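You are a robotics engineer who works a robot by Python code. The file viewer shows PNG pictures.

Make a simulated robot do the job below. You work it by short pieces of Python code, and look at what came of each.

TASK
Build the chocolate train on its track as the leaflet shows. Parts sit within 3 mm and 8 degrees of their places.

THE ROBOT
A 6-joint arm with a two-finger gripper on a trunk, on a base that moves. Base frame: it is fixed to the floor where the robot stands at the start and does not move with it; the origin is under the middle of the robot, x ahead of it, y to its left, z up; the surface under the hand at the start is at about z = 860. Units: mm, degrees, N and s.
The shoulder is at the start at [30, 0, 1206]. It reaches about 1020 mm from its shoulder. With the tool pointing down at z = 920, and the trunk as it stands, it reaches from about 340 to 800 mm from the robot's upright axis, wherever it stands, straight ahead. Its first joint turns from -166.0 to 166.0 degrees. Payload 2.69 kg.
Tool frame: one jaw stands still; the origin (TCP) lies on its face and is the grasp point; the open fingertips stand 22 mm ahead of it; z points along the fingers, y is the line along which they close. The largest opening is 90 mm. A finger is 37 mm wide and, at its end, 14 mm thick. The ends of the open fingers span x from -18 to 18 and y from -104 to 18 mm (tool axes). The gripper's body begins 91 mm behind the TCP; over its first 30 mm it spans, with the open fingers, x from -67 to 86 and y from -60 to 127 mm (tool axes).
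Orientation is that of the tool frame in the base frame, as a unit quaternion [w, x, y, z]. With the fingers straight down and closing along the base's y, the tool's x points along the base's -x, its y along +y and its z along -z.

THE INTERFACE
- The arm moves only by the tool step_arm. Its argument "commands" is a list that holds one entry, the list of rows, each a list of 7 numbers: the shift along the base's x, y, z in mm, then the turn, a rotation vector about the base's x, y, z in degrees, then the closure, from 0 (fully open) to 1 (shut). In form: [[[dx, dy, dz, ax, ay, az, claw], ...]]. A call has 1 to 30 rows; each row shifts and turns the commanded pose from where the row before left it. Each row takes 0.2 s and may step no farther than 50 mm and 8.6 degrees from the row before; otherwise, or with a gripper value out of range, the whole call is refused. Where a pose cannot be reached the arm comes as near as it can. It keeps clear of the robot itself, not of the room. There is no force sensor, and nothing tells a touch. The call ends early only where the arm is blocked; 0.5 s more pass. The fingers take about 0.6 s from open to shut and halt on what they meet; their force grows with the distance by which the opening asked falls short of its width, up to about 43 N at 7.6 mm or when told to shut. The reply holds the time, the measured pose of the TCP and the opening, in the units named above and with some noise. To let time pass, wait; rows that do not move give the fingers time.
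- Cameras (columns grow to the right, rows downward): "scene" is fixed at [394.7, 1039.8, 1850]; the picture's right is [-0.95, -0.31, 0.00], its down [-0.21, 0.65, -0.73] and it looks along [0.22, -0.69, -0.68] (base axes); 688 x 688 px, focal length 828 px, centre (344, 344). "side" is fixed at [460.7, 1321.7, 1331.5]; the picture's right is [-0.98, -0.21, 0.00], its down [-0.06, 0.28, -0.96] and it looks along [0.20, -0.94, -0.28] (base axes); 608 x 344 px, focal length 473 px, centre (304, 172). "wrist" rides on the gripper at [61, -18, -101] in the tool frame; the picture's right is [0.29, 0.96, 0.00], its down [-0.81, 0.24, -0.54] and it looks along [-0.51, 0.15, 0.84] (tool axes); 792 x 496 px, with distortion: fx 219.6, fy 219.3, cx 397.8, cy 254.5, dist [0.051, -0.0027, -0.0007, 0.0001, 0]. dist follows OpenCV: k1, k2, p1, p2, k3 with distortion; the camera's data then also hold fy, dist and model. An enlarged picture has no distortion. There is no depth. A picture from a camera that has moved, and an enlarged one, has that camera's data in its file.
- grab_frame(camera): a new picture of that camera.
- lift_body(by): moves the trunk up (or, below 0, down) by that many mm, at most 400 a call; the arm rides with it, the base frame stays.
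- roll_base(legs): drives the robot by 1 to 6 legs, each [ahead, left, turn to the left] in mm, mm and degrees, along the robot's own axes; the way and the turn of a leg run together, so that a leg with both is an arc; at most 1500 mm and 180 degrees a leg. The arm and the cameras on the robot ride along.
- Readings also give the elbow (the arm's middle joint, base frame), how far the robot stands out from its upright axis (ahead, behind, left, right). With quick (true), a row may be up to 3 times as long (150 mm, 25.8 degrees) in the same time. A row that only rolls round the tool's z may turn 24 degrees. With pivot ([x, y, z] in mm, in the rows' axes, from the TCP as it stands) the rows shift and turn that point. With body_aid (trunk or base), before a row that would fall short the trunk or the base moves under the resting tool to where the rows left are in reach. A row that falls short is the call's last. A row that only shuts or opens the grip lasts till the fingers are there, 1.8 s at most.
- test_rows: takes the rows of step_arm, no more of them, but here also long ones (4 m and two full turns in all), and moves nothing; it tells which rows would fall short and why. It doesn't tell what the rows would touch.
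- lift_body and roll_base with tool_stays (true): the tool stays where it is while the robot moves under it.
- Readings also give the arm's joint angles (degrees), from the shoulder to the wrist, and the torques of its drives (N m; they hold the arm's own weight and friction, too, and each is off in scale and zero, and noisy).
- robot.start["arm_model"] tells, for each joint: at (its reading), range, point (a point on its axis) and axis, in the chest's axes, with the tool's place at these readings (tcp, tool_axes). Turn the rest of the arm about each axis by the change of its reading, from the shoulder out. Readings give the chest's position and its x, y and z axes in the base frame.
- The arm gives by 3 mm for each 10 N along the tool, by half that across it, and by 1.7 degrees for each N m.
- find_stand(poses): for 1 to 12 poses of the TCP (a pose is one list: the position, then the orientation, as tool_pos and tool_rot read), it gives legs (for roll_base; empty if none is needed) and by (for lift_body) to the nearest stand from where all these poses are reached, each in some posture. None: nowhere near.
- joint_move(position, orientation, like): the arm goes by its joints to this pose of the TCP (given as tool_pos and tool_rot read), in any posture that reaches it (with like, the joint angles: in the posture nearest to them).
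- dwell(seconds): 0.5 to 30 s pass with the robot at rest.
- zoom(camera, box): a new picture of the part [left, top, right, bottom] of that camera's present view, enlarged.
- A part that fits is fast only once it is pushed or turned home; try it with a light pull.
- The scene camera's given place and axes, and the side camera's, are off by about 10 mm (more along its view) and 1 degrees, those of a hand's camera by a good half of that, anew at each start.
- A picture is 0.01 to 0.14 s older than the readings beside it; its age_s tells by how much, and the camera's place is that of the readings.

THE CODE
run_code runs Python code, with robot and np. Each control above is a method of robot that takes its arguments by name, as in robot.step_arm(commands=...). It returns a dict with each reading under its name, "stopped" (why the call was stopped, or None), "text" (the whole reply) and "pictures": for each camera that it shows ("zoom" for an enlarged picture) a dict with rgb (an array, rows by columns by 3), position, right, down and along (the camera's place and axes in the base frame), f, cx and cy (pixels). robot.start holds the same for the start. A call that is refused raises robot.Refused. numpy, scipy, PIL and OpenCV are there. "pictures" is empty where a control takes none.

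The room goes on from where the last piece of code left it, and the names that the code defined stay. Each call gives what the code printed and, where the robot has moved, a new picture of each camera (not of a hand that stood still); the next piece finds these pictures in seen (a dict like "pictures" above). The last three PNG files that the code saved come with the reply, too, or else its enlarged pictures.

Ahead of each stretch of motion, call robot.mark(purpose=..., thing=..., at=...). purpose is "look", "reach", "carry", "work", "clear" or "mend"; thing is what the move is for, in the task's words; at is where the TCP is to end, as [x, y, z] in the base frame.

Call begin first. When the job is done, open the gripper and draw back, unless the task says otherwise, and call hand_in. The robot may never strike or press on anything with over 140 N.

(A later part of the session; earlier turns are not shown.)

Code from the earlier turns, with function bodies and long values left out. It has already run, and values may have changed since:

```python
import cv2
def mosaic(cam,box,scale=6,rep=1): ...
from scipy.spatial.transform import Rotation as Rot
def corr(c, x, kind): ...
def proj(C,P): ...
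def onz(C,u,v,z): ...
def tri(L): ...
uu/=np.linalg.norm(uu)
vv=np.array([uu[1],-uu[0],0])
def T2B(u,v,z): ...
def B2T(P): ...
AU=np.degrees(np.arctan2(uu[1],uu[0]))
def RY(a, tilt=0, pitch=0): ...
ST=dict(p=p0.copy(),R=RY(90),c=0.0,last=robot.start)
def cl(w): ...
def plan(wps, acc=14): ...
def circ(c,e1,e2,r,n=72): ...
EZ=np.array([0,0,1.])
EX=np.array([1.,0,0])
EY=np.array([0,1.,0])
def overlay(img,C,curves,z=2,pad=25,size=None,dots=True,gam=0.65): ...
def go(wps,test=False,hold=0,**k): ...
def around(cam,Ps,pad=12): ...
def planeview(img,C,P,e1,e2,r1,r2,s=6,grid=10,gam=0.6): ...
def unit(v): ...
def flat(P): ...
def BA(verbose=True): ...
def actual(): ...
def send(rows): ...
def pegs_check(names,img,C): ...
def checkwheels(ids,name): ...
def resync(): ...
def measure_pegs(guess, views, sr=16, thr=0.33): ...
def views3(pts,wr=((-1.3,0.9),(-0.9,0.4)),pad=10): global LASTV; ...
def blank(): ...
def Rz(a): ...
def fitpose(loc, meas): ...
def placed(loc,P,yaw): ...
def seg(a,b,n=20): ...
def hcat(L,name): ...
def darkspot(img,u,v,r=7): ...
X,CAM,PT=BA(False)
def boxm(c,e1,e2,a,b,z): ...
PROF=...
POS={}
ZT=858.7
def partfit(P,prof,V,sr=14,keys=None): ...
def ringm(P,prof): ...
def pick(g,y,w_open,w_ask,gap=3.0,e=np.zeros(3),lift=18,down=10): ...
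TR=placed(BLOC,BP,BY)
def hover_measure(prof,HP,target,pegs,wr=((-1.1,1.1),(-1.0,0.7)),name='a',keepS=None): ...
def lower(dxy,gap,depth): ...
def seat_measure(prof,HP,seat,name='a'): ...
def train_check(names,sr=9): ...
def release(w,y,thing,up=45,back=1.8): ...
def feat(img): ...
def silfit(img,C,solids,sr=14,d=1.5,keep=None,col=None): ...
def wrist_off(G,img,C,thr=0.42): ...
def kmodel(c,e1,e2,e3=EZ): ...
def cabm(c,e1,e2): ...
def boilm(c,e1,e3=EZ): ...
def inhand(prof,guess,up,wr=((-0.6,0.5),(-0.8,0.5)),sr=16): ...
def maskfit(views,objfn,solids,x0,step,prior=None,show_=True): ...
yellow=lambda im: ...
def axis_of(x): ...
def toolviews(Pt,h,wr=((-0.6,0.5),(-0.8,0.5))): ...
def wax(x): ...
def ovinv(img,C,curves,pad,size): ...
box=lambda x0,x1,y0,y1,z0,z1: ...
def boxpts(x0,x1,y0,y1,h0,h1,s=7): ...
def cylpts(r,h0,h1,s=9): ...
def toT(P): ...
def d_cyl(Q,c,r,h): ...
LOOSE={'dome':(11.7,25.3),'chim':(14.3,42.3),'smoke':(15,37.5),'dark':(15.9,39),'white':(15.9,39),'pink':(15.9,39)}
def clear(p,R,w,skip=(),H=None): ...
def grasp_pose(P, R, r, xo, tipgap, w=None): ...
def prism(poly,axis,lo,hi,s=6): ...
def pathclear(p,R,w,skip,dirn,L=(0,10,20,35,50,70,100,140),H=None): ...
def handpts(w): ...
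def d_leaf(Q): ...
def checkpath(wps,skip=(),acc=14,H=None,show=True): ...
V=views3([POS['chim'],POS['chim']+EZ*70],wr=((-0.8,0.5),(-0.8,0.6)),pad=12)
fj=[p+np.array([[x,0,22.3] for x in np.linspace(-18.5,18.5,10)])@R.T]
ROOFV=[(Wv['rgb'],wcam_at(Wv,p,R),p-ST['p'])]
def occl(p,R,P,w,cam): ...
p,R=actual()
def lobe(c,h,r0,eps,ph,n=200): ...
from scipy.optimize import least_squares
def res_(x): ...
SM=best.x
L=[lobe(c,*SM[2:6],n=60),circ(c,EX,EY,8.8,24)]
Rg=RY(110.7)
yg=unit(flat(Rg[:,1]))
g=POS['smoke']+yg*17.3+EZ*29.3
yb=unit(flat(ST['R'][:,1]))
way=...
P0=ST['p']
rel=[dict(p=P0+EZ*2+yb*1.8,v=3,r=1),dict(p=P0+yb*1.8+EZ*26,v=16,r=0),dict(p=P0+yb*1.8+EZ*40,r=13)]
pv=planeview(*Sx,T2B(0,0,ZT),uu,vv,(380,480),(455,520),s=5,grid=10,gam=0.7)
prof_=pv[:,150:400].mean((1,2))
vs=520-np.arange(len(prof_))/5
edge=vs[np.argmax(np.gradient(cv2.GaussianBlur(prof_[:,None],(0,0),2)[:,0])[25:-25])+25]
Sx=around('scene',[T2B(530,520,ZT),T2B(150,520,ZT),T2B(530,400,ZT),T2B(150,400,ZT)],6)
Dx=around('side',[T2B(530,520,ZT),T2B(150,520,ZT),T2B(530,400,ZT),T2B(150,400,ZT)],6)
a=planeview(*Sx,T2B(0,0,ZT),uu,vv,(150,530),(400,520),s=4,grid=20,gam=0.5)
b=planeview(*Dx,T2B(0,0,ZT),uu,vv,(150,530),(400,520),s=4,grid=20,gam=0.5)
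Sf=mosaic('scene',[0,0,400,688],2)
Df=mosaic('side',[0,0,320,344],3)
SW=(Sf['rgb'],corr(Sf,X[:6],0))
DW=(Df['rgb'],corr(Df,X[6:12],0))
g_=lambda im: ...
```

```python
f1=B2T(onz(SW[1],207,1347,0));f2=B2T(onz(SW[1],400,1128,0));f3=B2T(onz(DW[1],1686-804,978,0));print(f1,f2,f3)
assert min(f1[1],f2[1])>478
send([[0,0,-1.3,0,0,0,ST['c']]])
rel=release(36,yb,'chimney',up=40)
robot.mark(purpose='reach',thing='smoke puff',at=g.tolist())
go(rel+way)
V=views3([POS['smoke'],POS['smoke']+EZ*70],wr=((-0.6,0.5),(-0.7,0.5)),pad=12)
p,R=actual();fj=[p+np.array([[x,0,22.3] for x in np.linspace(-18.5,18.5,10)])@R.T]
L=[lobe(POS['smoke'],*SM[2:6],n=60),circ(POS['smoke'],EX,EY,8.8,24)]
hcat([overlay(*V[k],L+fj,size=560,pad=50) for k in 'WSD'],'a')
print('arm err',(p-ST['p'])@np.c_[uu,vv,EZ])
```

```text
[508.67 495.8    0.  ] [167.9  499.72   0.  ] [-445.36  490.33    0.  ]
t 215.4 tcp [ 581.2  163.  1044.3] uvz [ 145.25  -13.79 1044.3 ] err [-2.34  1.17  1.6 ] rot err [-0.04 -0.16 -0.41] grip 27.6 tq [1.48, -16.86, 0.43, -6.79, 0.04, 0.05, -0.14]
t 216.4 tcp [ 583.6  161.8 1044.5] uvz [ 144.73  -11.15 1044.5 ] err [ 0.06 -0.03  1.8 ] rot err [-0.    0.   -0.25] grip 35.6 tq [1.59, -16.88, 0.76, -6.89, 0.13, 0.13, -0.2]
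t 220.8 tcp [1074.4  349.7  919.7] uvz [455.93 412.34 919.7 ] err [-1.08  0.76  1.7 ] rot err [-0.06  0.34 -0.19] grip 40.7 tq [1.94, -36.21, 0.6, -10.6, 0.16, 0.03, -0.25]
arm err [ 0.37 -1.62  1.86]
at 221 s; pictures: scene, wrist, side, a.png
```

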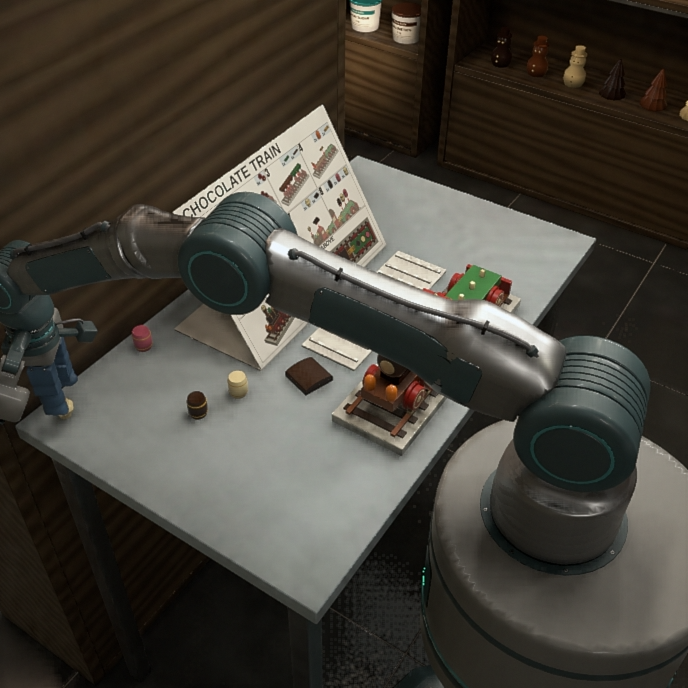

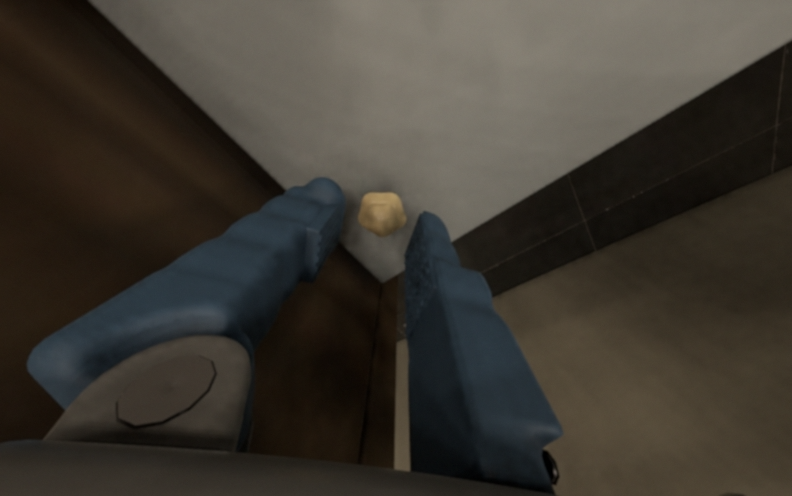

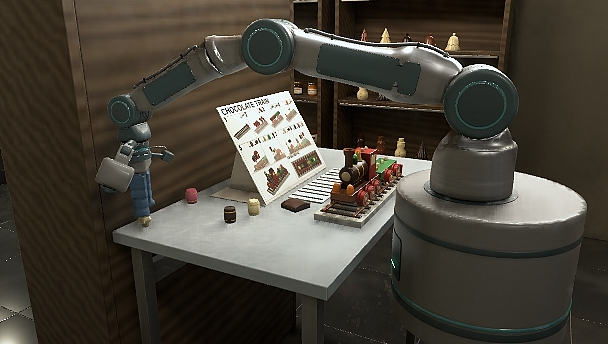

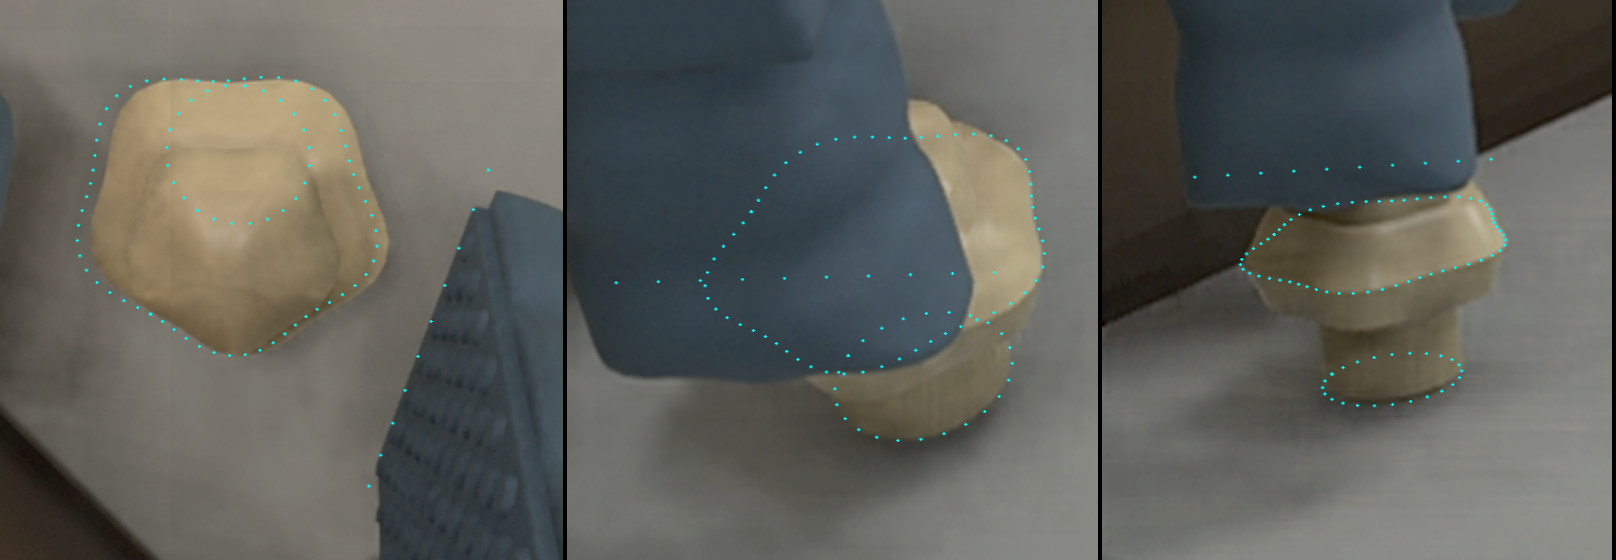

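```python
e=EZ*1.8-yg*0.1
w,pg=pick(g,yg,41,28.0,gap=3.0,e=e,down=12)
HPg=pg[1].T@(POS['smoke']-pg[0]);print(w,'expected in hand',HPg)
robot.mark(purpose='carry',thing='smoke puff',at=(TR['O1']+EZ*50).tolist())
go([dict(p=ST['p']+EZ*6,v=5,r=3),dict(p=ST['p']+EZ*22-vv*3,v=8)],acc=7)
def lobeT(P,ph,ax=(0,0),n=80):
    Rr=Rot.from_rotvec(np.radians([ax[0],ax[1],0])).as_matrix();t=np.linspace(0,2*np.pi,n);r=16.16*(1+0.07*np.cos(5*(t-np.radians(ph))))
    ridge=np.c_[r*np.sin(t),r*np.cos(t),0*t];stem=np.c_[8.8*np.sin(t),8.8*np.cos(t),0*t+19.5][::3];top=np.c_[r*np.sin(t)*0.66,r*np.cos(t)*0.66,0*t-8.5][::2]
    return [P+A@Rr.T for A in (ridge,stem,top)]
TV=toolviews(HPg,37);Pr=np.array([HPg[0],-17.0,HPg[2]-19.5])
hcat([overlay(*v,lobeT(Pr,0),size=520,pad=45) for v in TV],'a');print(Pr,ST['last']['grip_width'])
```

```text
t 222.2 tcp [1074.9  346.8  888.5] uvz [453.26 413.59 888.5 ] err [-1.57  0.48  2.3 ] rot err [-0.04  0.23 -0.19] grip 40.7 tq [1.79, -36.2, 0.55, -10.57, 0.18, 0.05, -0.21]
t 222.9 tcp [1075.3  347.   888.1] uvz [453.56 413.92 888.1 ] err [-1.17  0.68  1.9 ] rot err [ 0.05  0.36 -0.19] grip 30.1 tq [1.74, -35.56, 0.59, -10.75, 0.16, 0.13, -0.23]
30.1 expected in hand [ -1.32 -19.25  29.34]
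t 224.2 tcp [1073.9  347.3  909.7] uvz [453.48 412.49 909.7 ] err [0.32 0.19 1.5 ] rot err [ 0.05  0.36 -0.19] grip 30.1 tq [1.89, -36.41, 0.63, -10.96, 0.1, 0.03, -0.2]
[ -1.32 -17.     9.84] 30.1
at 224 s; pictures: scene, wrist, side, a.png
```

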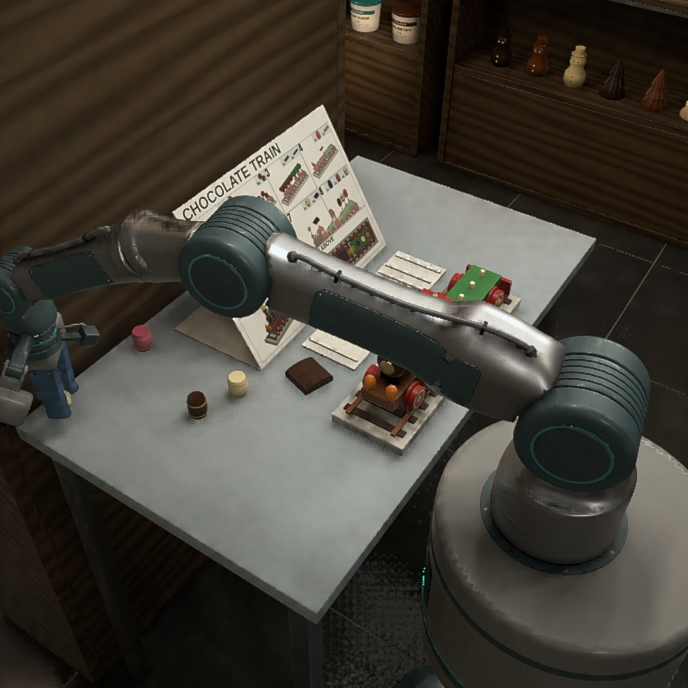

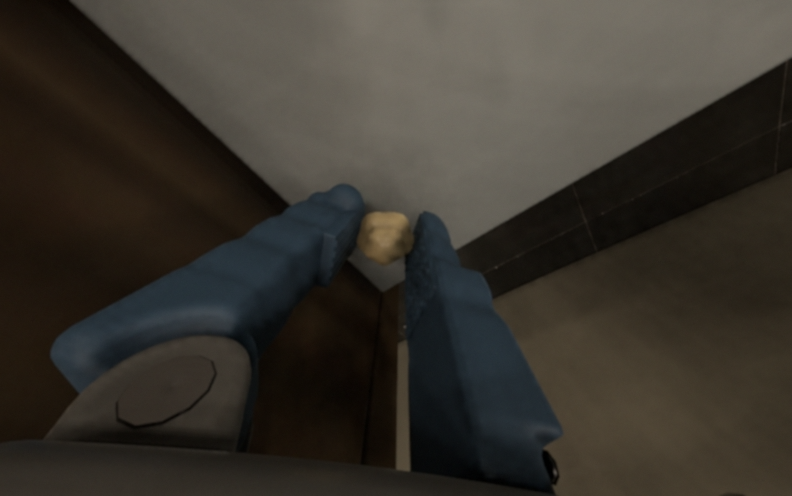

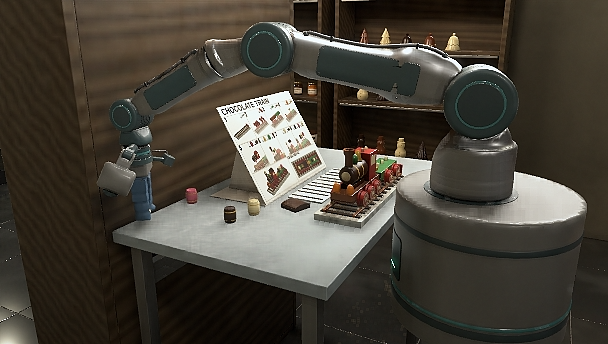

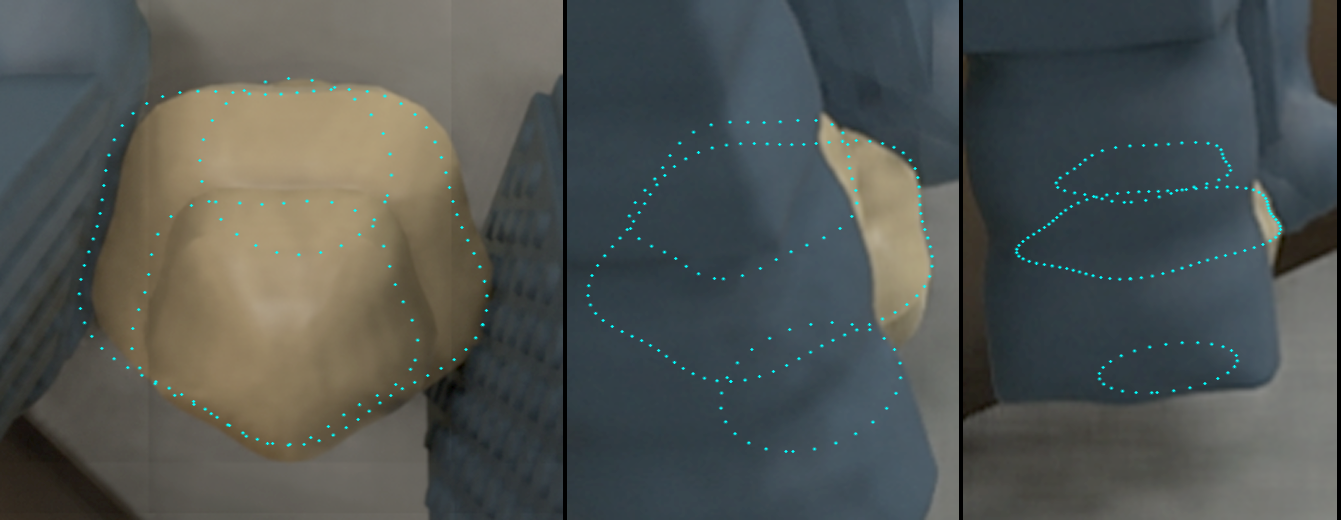

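```python
HP=np.array([-1.6,-16.2,29.3]);Rt=RY(AU+90)
CT_=TR['O1']+EZ*(42.3-9.6);tgt=CT_+EZ*10-Rt@HP
way=[dict(p=ST['p']+EZ*130-vv*110-uu*60,R=RY(122),v=32,r=110),dict(p=tgt+EZ*28+vv*45+uu*30,R=RY(161),v=34,r=36),dict(p=tgt+EZ*13,R=Rt,v=16,r=7),dict(p=tgt,v=8)]
checkpath(way,('smoke',),acc=8,H=handpts(30))
go(way,acc=8)
p,R=actual();Pw=p+R@HP
V=views3([Pw+EZ*38,CT_-EZ*42],wr=((-0.7,0.6),(-1.0,0.5)),pad=9)
L=[p+A@R.T for A in lobeT(HP-[0,0,19.5],0)];ch=ringm(CT_-EZ*42.3,PROF['chim'])+[circ(CT_,EX,EY,9.8,24)]
hcat([overlay(*V['W'],L,size=500,pad=60),overlay(*V['S'],L+ch,size=700,pad=40),overlay(*V['D'],L+ch,size=700,pad=35)],'a')
print((Pw-CT_)@np.c_[uu,vv,EZ])
```

```text
24 rows {'fix': (63.0, 'wall', 0), 'mov': (23.4, 'wall', 0), 'body': (21.0, 'wall', 0), 'dummy': (70.4, 'wall', 0), 'cam': (87.9, 'wall', 0)}
every row is in reach
t 229.7 tcp [ 577.1  157.7 1078.8] uvz [ 139.05  -16.34 1078.8 ] err [-1.19  0.69  1.6 ] rot err [ 0.25  0.05 -0.49] grip 30.1 tq [1.42, -15.62, 0.64, -8.28, 0.01, 0.17, -0.13]
[ 0.44 -0.94 11.77]
at 230 s; pictures: scene, wrist, side, a.png
```

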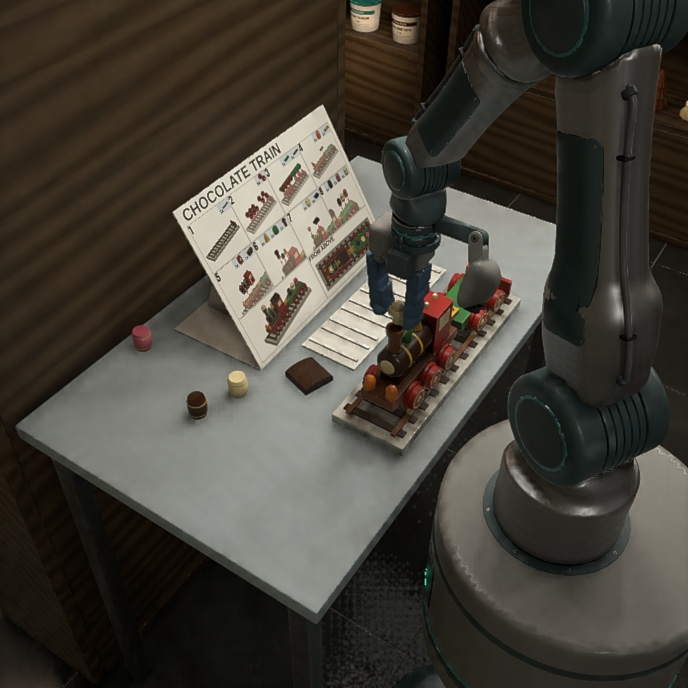

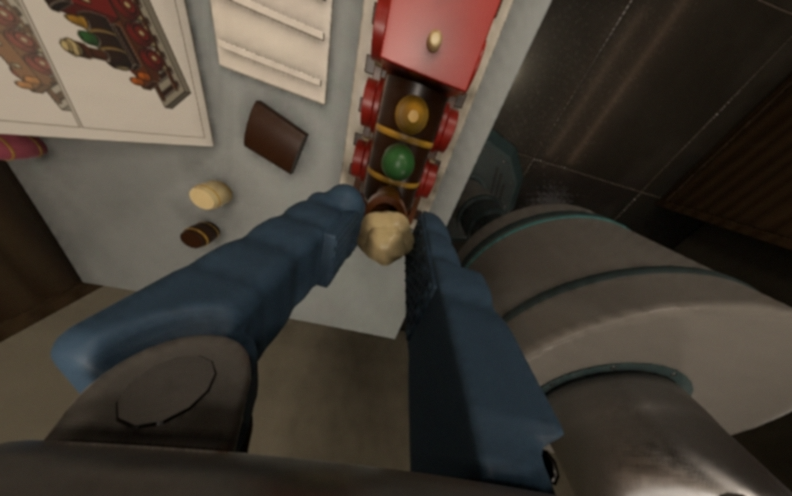

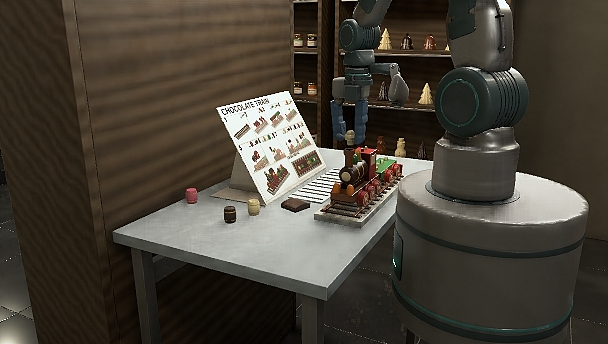

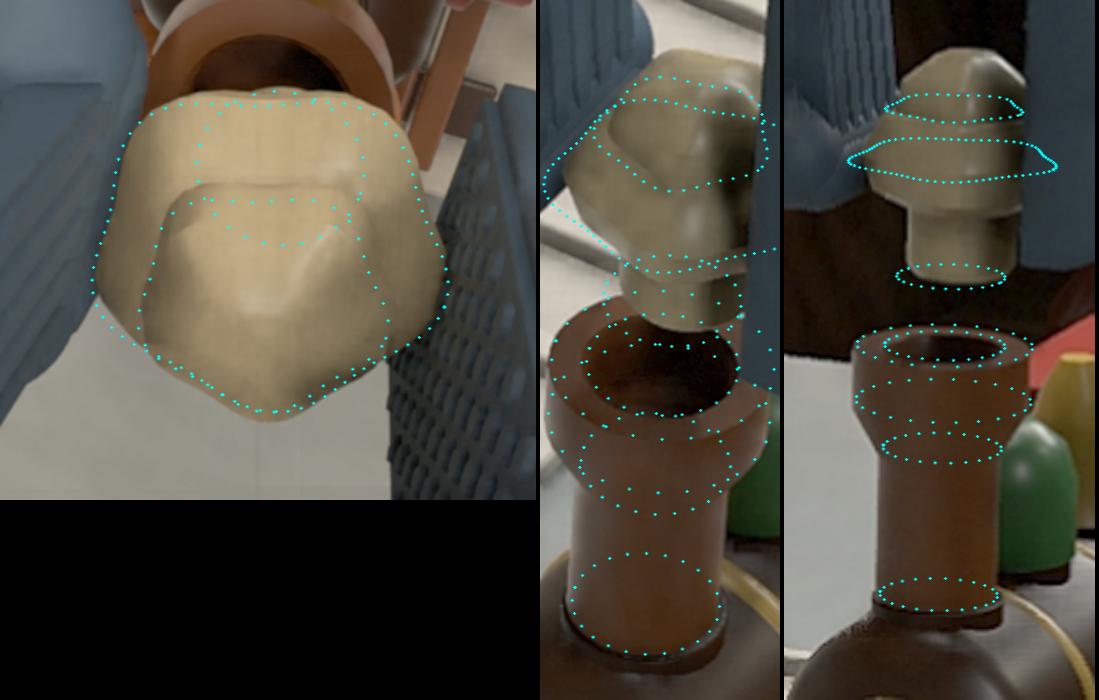

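```python
def edgefit(img,C,curves,sr=8,d=1.2,keepfn=None):
    P=[];N=[]
    for c in curves:
        q=proj(C,c);t=np.gradient(q,axis=0);n=np.c_[t[:,1],-t[:,0]];n/=np.linalg.norm(n,axis=1)[:,None]+1e-9;P.append(q);N.append(n)
    P=np.vstack(P);N=np.vstack(N);F=np.log(cv2.GaussianBlur(img.astype(np.float32),(0,0),0.8)+12)
    def sc(S):
        p=(P[None]+S[:,None]).astype(np.float32);a=cv2.remap(F,p[...,0]+N[:,0].astype(np.float32)*d,p[...,1]+N[:,1].astype(np.float32)*d,cv2.INTER_LINEAR);b=cv2.remap(F,p[...,0]-N[:,0].astype(np.float32)*d,p[...,1]-N[:,1].astype(np.float32)*d,cv2.INTER_LINEAR)
        return np.tanh(np.linalg.norm(a-b,axis=2)/0.6).mean(1)
    g=np.arange(-sr,sr+0.1,0.5);S=np.stack(np.meshgrid(g,g),-1).reshape(-1,2);v=sc(S);s0=S[v.argmax()]
    g=np.arange(-0.5,0.51,0.1);S=s0+np.stack(np.meshgrid(g,g),-1).reshape(-1,2);v=sc(S);return S[v.argmax()],v.max()
def arc(c,r,a0,a1,n=30):
    t=np.radians(np.linspace(a0,a1,n));return c+r*np.c_[np.cos(t),np.sin(t),0*t]
oS=[];oC=[];ims=[]
for k in 'SD':
    img,C=V[k];az=np.degrees(np.arctan2(*(C['p']-Pw)[1::-1]))
    side=lambda c,r,s,h0,h1:np.linspace(arc(c,r,az+s*90,az+s*90,1)[0]+EZ*h0,arc(c,r,az+s*90,az+s*90,1)[0]+EZ*h1,10)
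    cs=[arc(Pw+EZ*0.3,8.4,az-70,az+70),side(Pw,8.8,1,1.5,4 if k=='S' else 10),side(Pw,8.8,-1,1.5,4 if k=='S' else 10)]
    s1,v1=edgefit(img,C,cs,10);oS.append((C,*(proj(C,Pw)+s1)))
    cc=[arc(CT_,9.7,0,360,50),side(CT_,14.3,1,-9,-1),side(CT_,14.3,-1,-9,-1)]
    s2,v2=edgefit(img,C,cc,5);oC.append((C,*(proj(C,CT_)+s2)));print(k,s1,v1,s2,v2)
Ps=tri(oS);Pc=tri(oC);T=np.c_[uu,vv,EZ];print('stem',(Ps-CT_)@T,'socket',(Pc-CT_)@T,'stem-socket',(Ps-Pc)@T,[np.round(proj(C,Ps)-[u,v],1) for C,u,v in oS])
img,C=V['W'];az=np.degrees(np.arctan2(*(C['p']-CT_)[1::-1]))
s3,v3=edgefit(img,C,[arc(CT_,9.7,az-50,az+50),arc(CT_,14.3,az-70,az+70)],20,2);dW=(onz(C,*(proj(C,CT_)+s3),CT_[2])-CT_);print('wrist: socket vs reading',dW@T,v3,'stem-socket',(Pw-CT_-dW)@T)
m=[circ(Ps,EX,EY,8.6,24),circ(Pc,EX,EY,9.7,24)]
hcat([overlay(*V['W'],[circ(CT_+dW,EX,EY,9.7,30),circ(CT_+dW,EX,EY,14.3,30)],size=500,pad=30),overlay(*V['S'],m,size=500,pad=30),overlay(*V['D'],m,size=500,pad=22)],'a')
```

```text
S [ 7.2 -6.1] 0.59051615 [-1.3  1.6] 0.65483505
D [ 3.9 -1.2] 0.91222936 [-1.1  1.7] 0.8564127
stem [-2.53 -1.36 11.72] socket [-0.13  0.47 -0.84] stem-socket [-2.4  -1.83 12.56] [array([0.5, 0.2]), array([-0.3, -0.1])]
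wrist: socket vs reading [0.31 1.47 0.  ] 0.81880265 stem-socket [ 0.13 -2.41 11.77]
at 230 s; pictures: a.png
```

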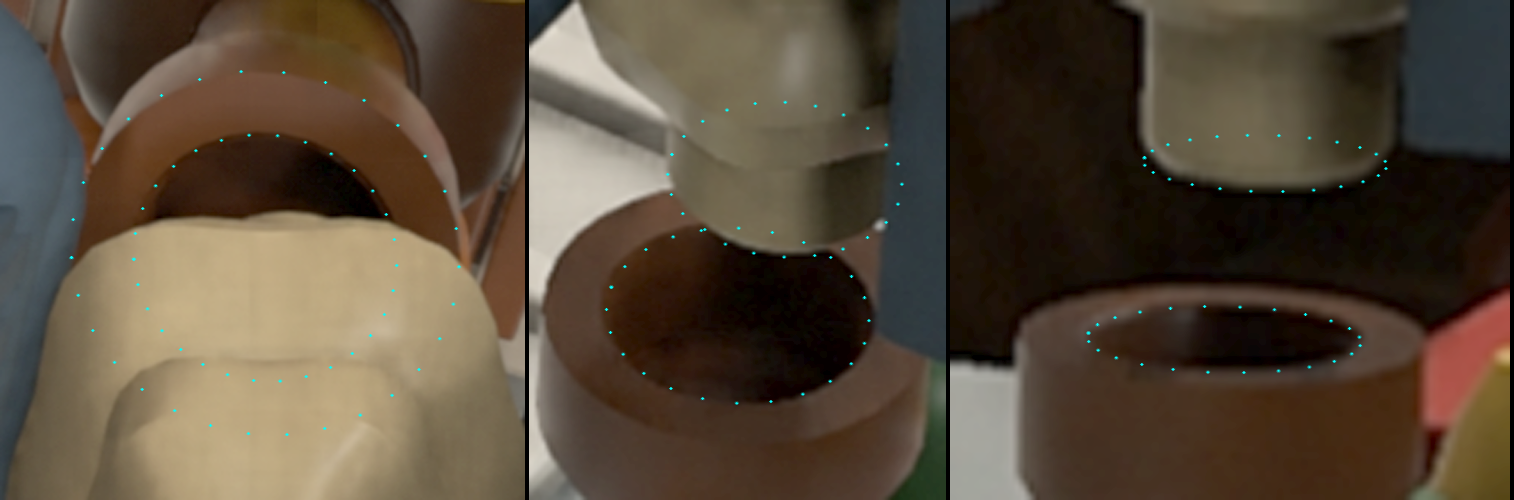

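```python
go([dict(p=ST['p']+uu*1.7+vv*1.7-EZ*9.3,v=5)])
def stem_measure(Pguess,Pc):
    V=views3([Pguess+EZ*30,CT_-EZ*15],wr=((-0.4,0.4),(-0.6,0.2)),pad=9);oS=[]
    for k in 'SD':
        img,C=V[k];az=np.degrees(np.arctan2(*(C['p']-Pguess)[1::-1]))
        side=lambda c,r,s,h0,h1:np.linspace(arc(c,r,az+s*90,az+s*90,1)[0]+EZ*h0,arc(c,r,az+s*90,az+s*90,1)[0]+EZ*h1,10)
        cs=[arc(Pguess+EZ*0.3,8.4,az-70,az+70),side(Pguess,8.8,1,1.5,4 if k=='S' else 10),side(Pguess,8.8,-1,1.5,4 if k=='S' else 10)]
        s1,v1=edgefit(img,C,cs,4);oS.append((C,*(proj(C,Pguess)+s1)));print(k,s1,v1)
    Ps=tri(oS);print('stem-socket',(Ps-Pc)@T);return Ps,V
p2,R2=actual();Ps2,V=stem_measure(Ps+(p2-p),Pc);print('moved',(p2-p)@T)
m=[circ(Ps2,EX,EY,8.6,24),circ(Pc,EX,EY,9.7,24)]
hcat([overlay(*V['W'],[circ(CT_+dW,EX,EY,9.7,30),circ(CT_+dW,EX,EY,14.3,30)],size=500,pad=30),overlay(*V['S'],m,size=500,pad=30),overlay(*V['D'],m,size=500,pad=22)],'a')
```

```text
t 230.5 tcp [ 581.1  159.3 1070.7] uvz [ 141.65  -12.9  1070.7 ] err [0.72 1.1  2.8 ] rot err [ 0.25  0.05 -0.49] grip 30.1 tq [2.01, -16.62, 0.76, -7.47, 0.14, 0.1, -0.28]
S [-0.2  0.6] 0.7325905
D [0.1 1.8] 0.80468905
stem-socket [-0.7   0.9   3.46]
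moved [ 2.47  2.39 -8.12]
at 231 s; pictures: scene, wrist, side, a.png
```

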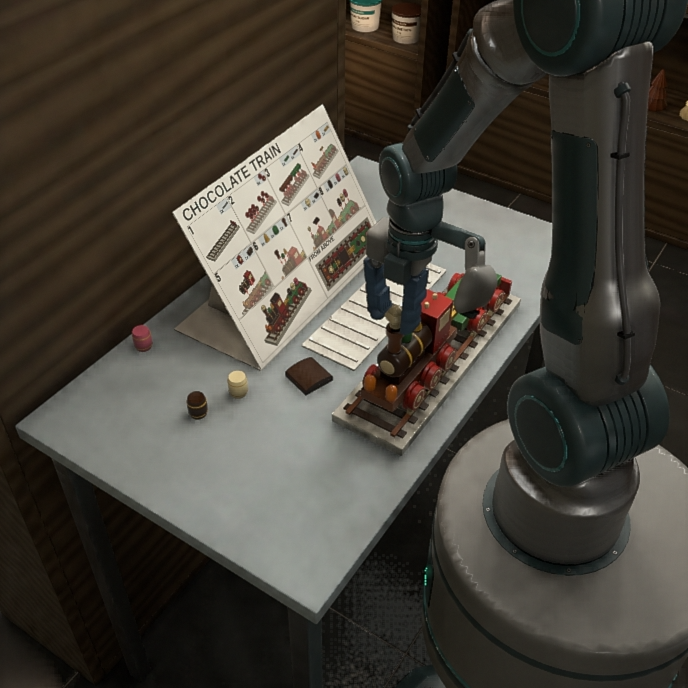

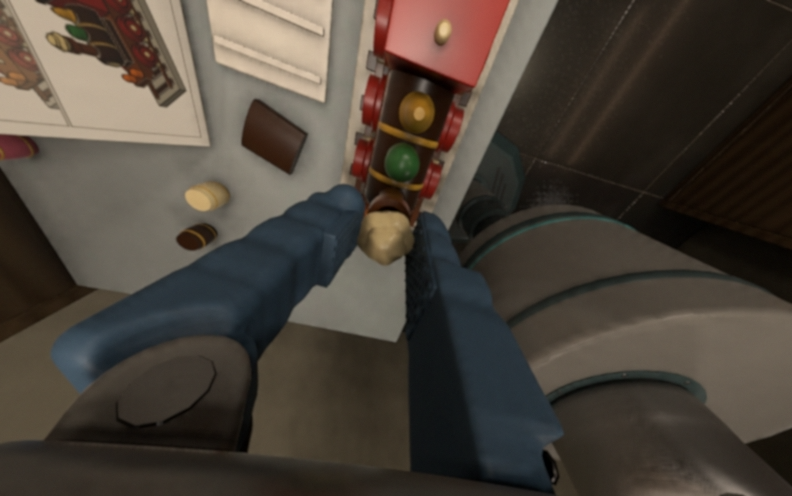

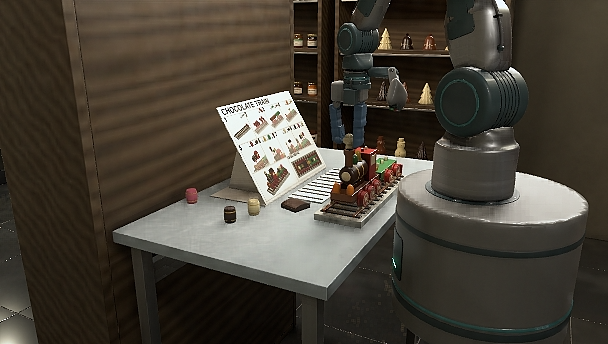

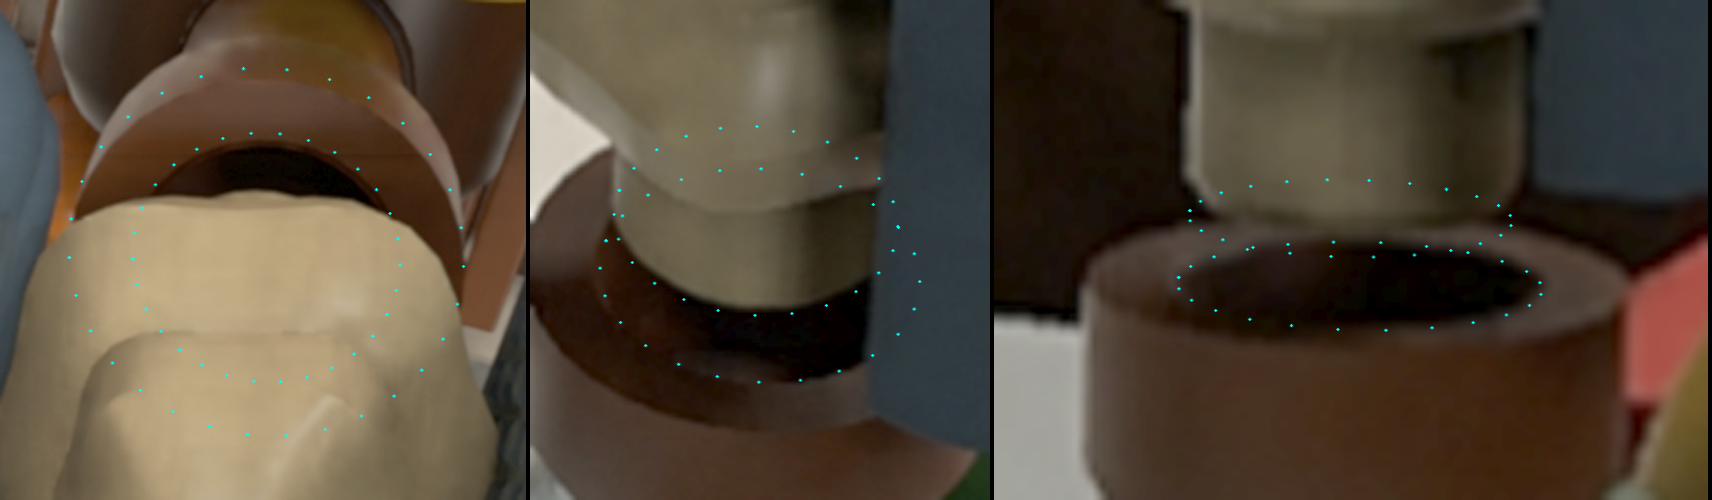

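```python
go([dict(p=ST['p']-EZ*16.5,v=4)])
p3,R3=actual();print('moved',(p3-p2)@T)
V=views3([CT_+EZ*30,CT_-EZ*42],wr=((-0.4,0.4),(-0.6,0.2)),pad=9)
ch=[circ(Pc,EX,EY,14.3,16),circ(Pc-EZ*42,EX,EY,9.7,12),circ(Pc+EZ*28,EX,EY,1,3)]
hcat([overlay(*V['S'],ch,size=700,pad=35),overlay(*V['D'],ch,size=700,pad=25)],'a')
```

```text
t 231.8 tcp [ 578.5  158.5 1056.5] uvz [ 140.19  -15.2  1056.5 ] err [-1.88  0.3   5.1 ] rot err [ 0.32 -0.04 -0.49] grip 29.6 tq [2.11, -14.06, 0.09, -6.08, 0.1, -0.01, -0.22]
moved [ -1.86  -1.12 -14.57]
at 232 s; pictures: scene, wrist, side, a.png
```

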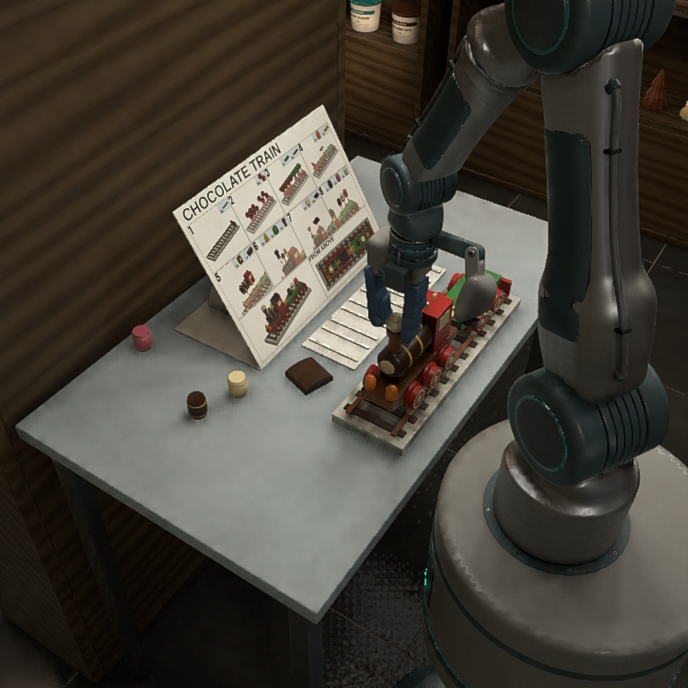

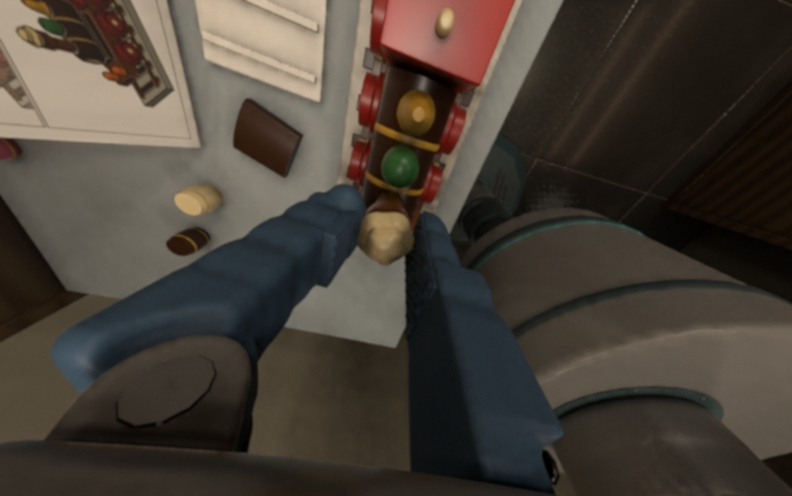

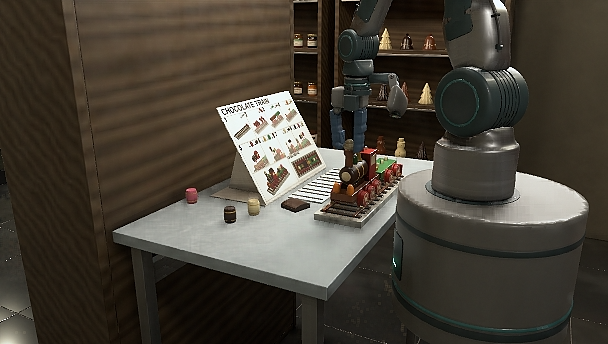

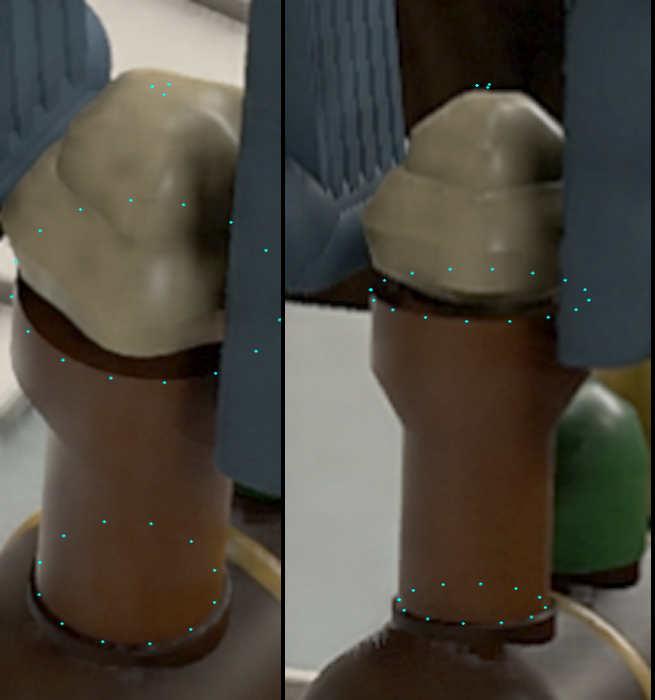

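```python
c0=T2B(153,151,ZT)
Sr=around('scene',[c0+uu*a+vv*b+EZ*h for a in(-45,45) for b in(-45,45) for h in (0,20)],4);Dr=around('side',[c0+uu*a+vv*b+EZ*h for a in(-45,45) for b in(-45,45) for h in (0,20)],4)
def roofm(x):
    c=T2B(x[0],x[1],ZT);a=np.radians(x[2]);ey=np.array([np.cos(a),np.sin(a),0]);ex=np.cross(EZ,ey);W,Lr,h0,h1=x[3:7]
    t=np.linspace(-1,1,21);Rr=((W/2)**2+(h1-h0)**2)/(2*(h1-h0));hz=h1-Rr+np.sqrt(Rr**2-(t*W/2)**2)
    ends=[c+ex*s*Lr/2+(t*W/2)[:,None]*ey+hz[:,None]*EZ for s in(-1,1)]
    bot=[seg(c+ex*s*Lr/2-ey*W/2,c+ex*s*Lr/2+ey*W/2,21) for s in(-1,1)]
    sides=[seg(c+ey*s*W/2-ex*Lr/2+EZ*h,c+ey*s*W/2+ex*Lr/2+EZ*h,21) for s in(-1,1) for h in(0,h0)]
    return ends+bot+sides
xr=np.array([153,151,57,58,57,8.5,16.])
hcat([overlay(*Sr,roofm(xr),size=560,pad=25,gam=0.45),overlay(*Dr,roofm(xr),size=560,pad=20,gam=0.45)],'a')
hcat([overlay(i,C,roofm(xr),size=560,pad=25,gam=0.45) for i,C,_ in ROOFV],'b')
```

```text
at 232 s; pictures: a.png, b.png
```

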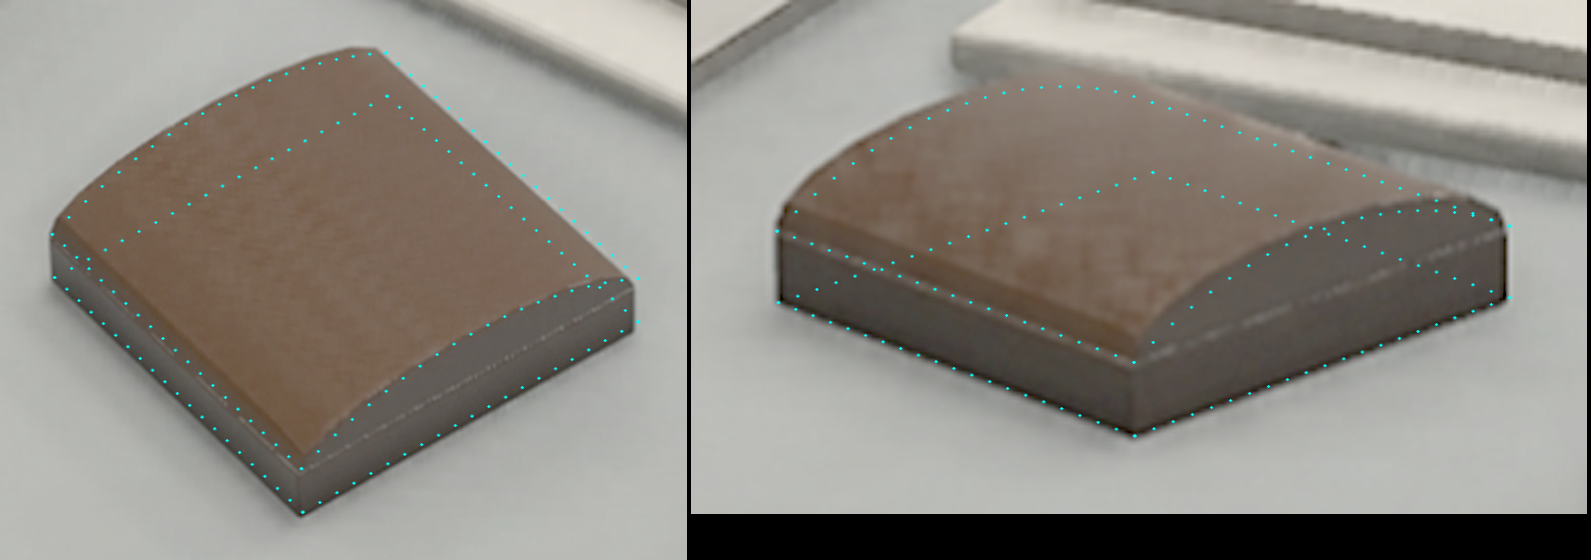

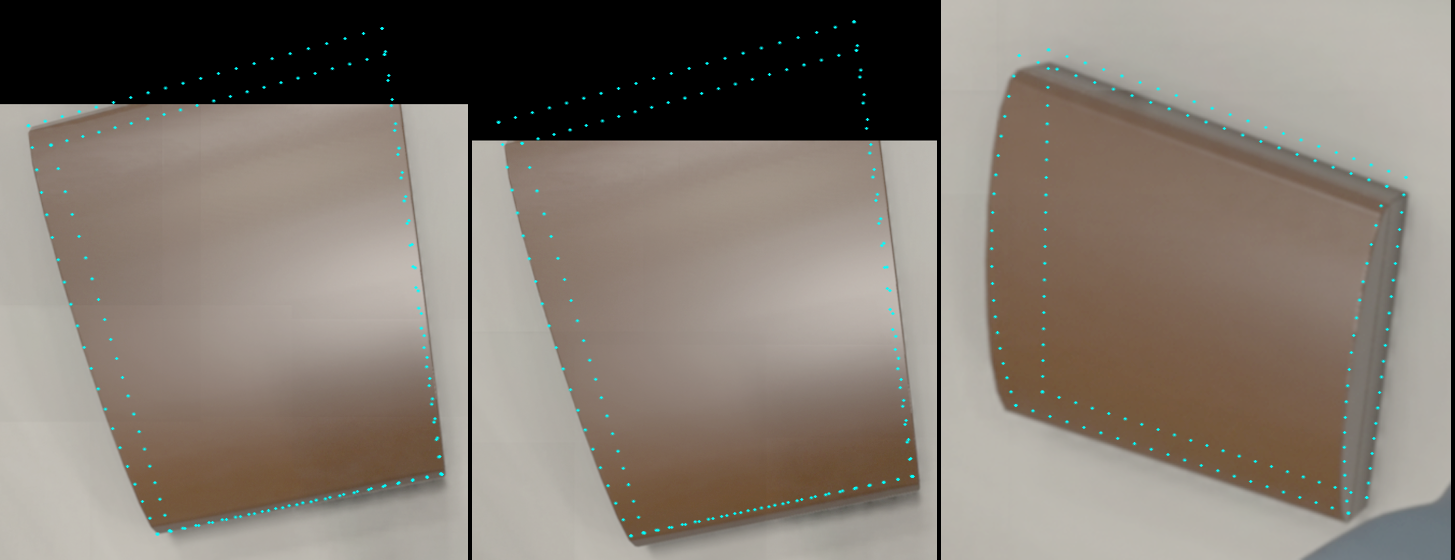

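```python
mr=roofm(xr);fS=ovinv(*Sr,mr,25,560);fD=ovinv(*Dr,mr,20,560)
obs=[((51,277),(779-691,301),1,1,0),((301,517),(1135-691,436),1,-1,0),((635,330),(1506-691,299),-1,-1,0),((51,234),(779-691,231),1,1,1),((301,470),(1135-691,364),1,-1,1),((635,286),(1506-691,231),-1,-1,1)]
def rc(x,sy,sx,top):
    a=np.radians(x[2]);ey=np.array([np.cos(a),np.sin(a),0]);ex=np.cross(ey,EZ);return T2B(x[0],x[1],ZT)+ey*sy*x[3]/2+ex*sx*x[4]/2+EZ*(x[5]*top+x[6])
f=lambda x:np.r_[np.concatenate([np.r_[proj(Sr[1],rc(x,sy,sx,t))-fS(*a),proj(Dr[1],rc(x,sy,sx,t))-fD(*b)] for a,b,sy,sx,t in obs]),x[6]*4]
r_=least_squares(f,[153,151,57,58,57,8.5,0]);XR=r_.x;print(XR,np.abs(r_.fun).max())
Sx=around('scene',[T2B(a,b,ZT) for a in(60,210) for b in (60,240)],4);Dx=around('side',[T2B(a,b,ZT) for a in(60,210) for b in (60,240)],4)
hcat([planeview(*Sx,T2B(0,0,ZT),uu,vv,(60,210),(60,240),s=5,grid=10,gam=0.8),planeview(*Dx,T2B(0,0,ZT),uu,vv,(60,210),(60,240),s=5,grid=10,gam=0.8)],'a')
for sy in(1,-1):
    for sx in (1,-1): print(B2T(rc(XR,sy,sx,0)))
```

```text
[153.88 150.75  56.63  57.2   57.62   8.57   0.07] 1.0903093473084766
[172.17 186.99 858.77]
[189.99 132.19 858.77]
[117.77 169.31 858.77]
[135.59 114.51 858.77]
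at 232 s; pictures: a.png
```

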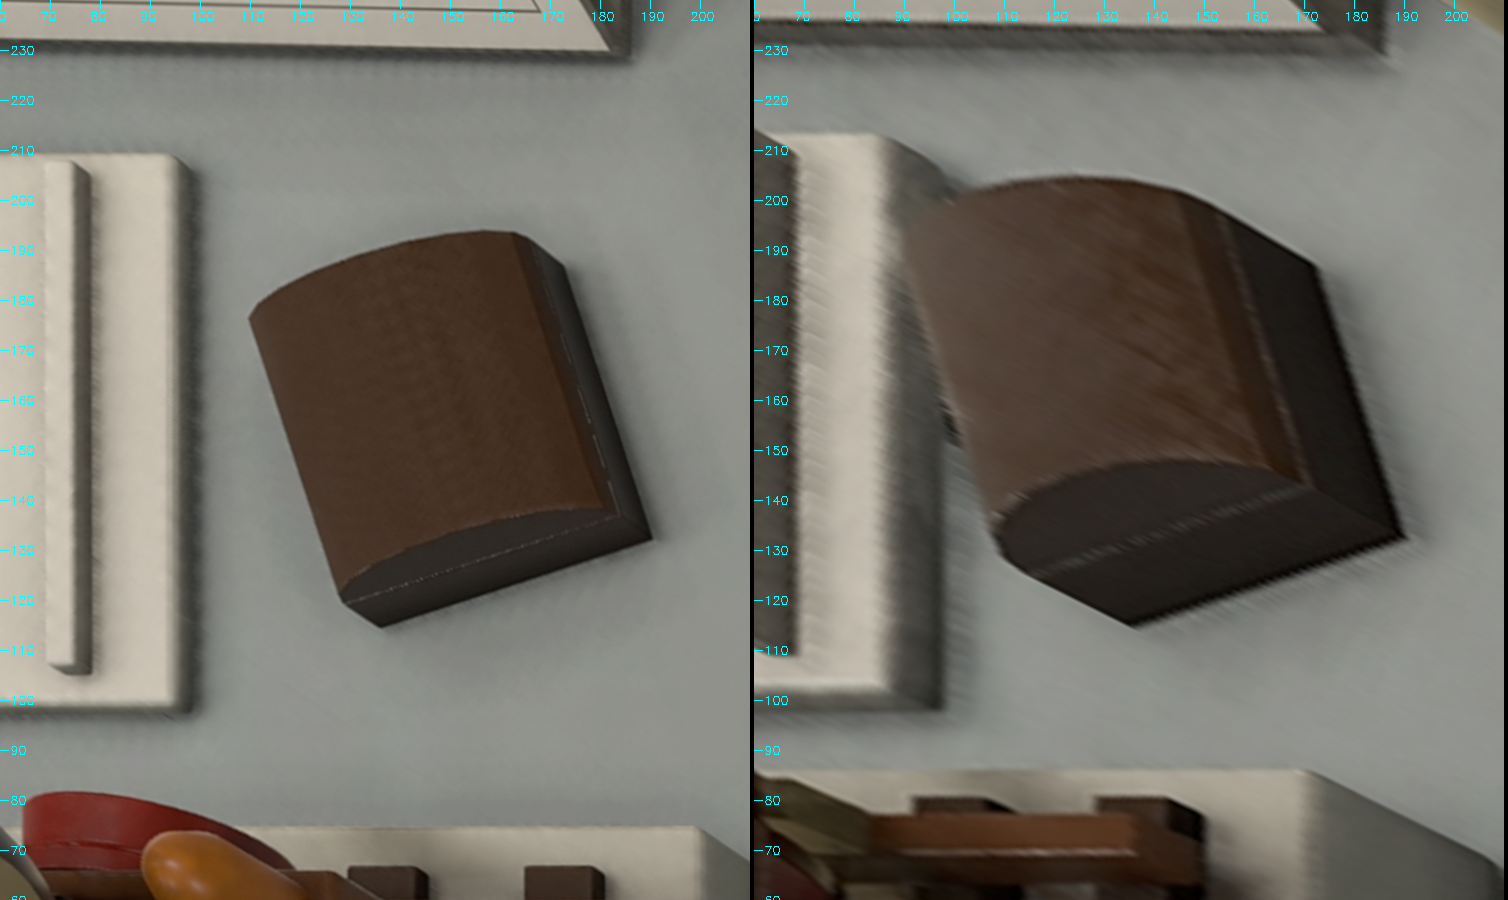

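```python
LOOSE.pop('smoke')
BOXES={'cab':(5.5,59.5,-27,27,1018.8),'boiler':(60,165,-28,29,1023),'stack':(123,158,-16.5,18.5,1065),'chassis':(-22,192,-50,50,958),'wagon':(-195,-22,-50,50,945),'rack':(-160,98.3,97,206,ZT+6),'ribs':(-150,78,104,202,ZT+12),'track':(-210,210,-64,64,ZT+28)}
def d_box(Q,b): return np.sqrt(np.maximum(np.maximum(b[0]-Q[:,0],Q[:,0]-b[1]),0)**2+np.maximum(np.maximum(b[2]-Q[:,1],Q[:,1]-b[3]),0)**2+np.maximum(Q[:,2]-b[4],0)**2)
def clear(p,R,w,skip=(),H=None):
    H=H or handpts(w);out={}
    for k,A in H.items():
        Q=toT(p+A@R.T);c={'leaf':d_leaf(Q).min(),'wall':(488-Q[:,1]).min()}
        for n,(r,h) in LOOSE.items():
            if n not in skip: c[n]=d_cyl(Q,B2T(POS[n]),r,h).min()
        for n,b in BOXES.items():
            if n not in skip and (k,n) not in skip: c[n]=d_box(Q,b).min()
        n=min(c,key=c.get);out[k]=(round(float(c[n]),1),n)
    return out
def tracepath(wps,skip=(),acc=14,H=None):
    rows=plan(wps,acc=acc);p=ST['p'].copy();R=ST['R'].copy()
    for i,r in enumerate(rows):
        p=p+np.array(r[:3]);R=Rot.from_rotvec(np.radians(r[3:6])).as_matrix()@R
        c=clear(p,R,90*(1-r[6]),skip,H);print(i,np.round(B2T(p)),round(float(np.degrees(np.arctan2(R[1,1],R[0,1]))%360)),{k:v for k,v in c.items() if v[0]<30})
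    print(robot.test_rows(commands=[rows[:30]])['text'][:200])
PROOF=T2B(XR[0],XR[1],ZT);Rg=RY(XR[2]+180,-4.2);yg=unit(flat(Rg[:,1]))
g=grasp_pose(PROOF,Rg,28.6,1.0,0.6);print(B2T(g),'nose centre h',(g+Rg@[0,-65.7,9.4])[2]-ZT,clear(g+yg*2.5,Rg,66))
yb=unit(flat(ST['R'][:,1]));P0=ST['p']
rel=[dict(p=P0+EZ*6+yb*1.0,v=4,r=2),dict(p=P0+yb*1.0+EZ*38,v=16,r=0),dict(p=P0+yb*1.0+EZ*52,r=13)]
hov=g+yg*2.9+EZ*30
way=[dict(p=T2B(140,110,1100),R=RY(205,-2),c=cl(55),r=45),dict(p=hov+EZ*105+uu*10+vv*14,R=Rg,c=cl(66),r=40),dict(p=hov+EZ*22+uu*2+vv*3,r=10),dict(p=hov,v=16)]
c0=ST['c'];ST['c']=cl(39);tracepath(rel+way);ST['c']=c0;blank()
```

```text
[127.97 141.27 881.54] nose centre h 8.653607204910145 {'fix': (5.4, 'rack'), 'mov': (42.7, 'leaf'), 'body': (45.6, 'chassis'), 'dummy': (12.1, 'cab'), 'cam': (45.6, 'leaf')}
0 [ 140.  -14. 1055.] 165 {'fix': (0.0, 'stack'), 'mov': (4.4, 'stack')}
1 [ 140.  -14. 1060.] 165 {'fix': (0.0, 'stack'), 'mov': (4.2, 'stack')}
2 [ 140.  -14. 1074.] 165 {'fix': (0.0, 'stack'), 'mov': (5.7, 'stack')}
3 [ 140.  -14. 1089.] 165 {'fix': (1.7, 'stack'), 'mov': (11.7, 'stack')}
4 [ 140.  -10. 1103.] 166 {'fix': (15.8, 'stack'), 'mov': (24.7, 'stack')}
5 [ 140.    9. 1103.] 172 {'fix': (15.4, 'stack')}
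6 [ 140.   32. 1102.] 180 {'fix': (14.9, 'stack')}
7 [ 140.   56. 1101.] 187 {'fix': (22.2, 'stack')}
8 [ 140.   79. 1100.] 195 {}
9 [ 140.   99. 1093.] 203 {}
10 [ 139.  115. 1082.] 210 {}
11 [ 138.  128. 1066.] 218 {}
12 [ 137.  139. 1046.] 226 {}
13 [ 135.  146. 1025.] 233 {}
14 [133. 150. 992.] 237 {}
15 [129. 147. 957.] 237 {}
16 [127. 144. 935.] 237 {'dummy': (29.1, 'cab')}
17 [126. 141. 920.] 237 {'dummy': (20.0, 'cab')}
18 [125. 140. 912.] 237 {'fix': (26.4, 'rack'), 'dummy': (15.3, 'cab')}
every row is in reach
at 232 s; pictures: scene, wrist, side, z.png
```

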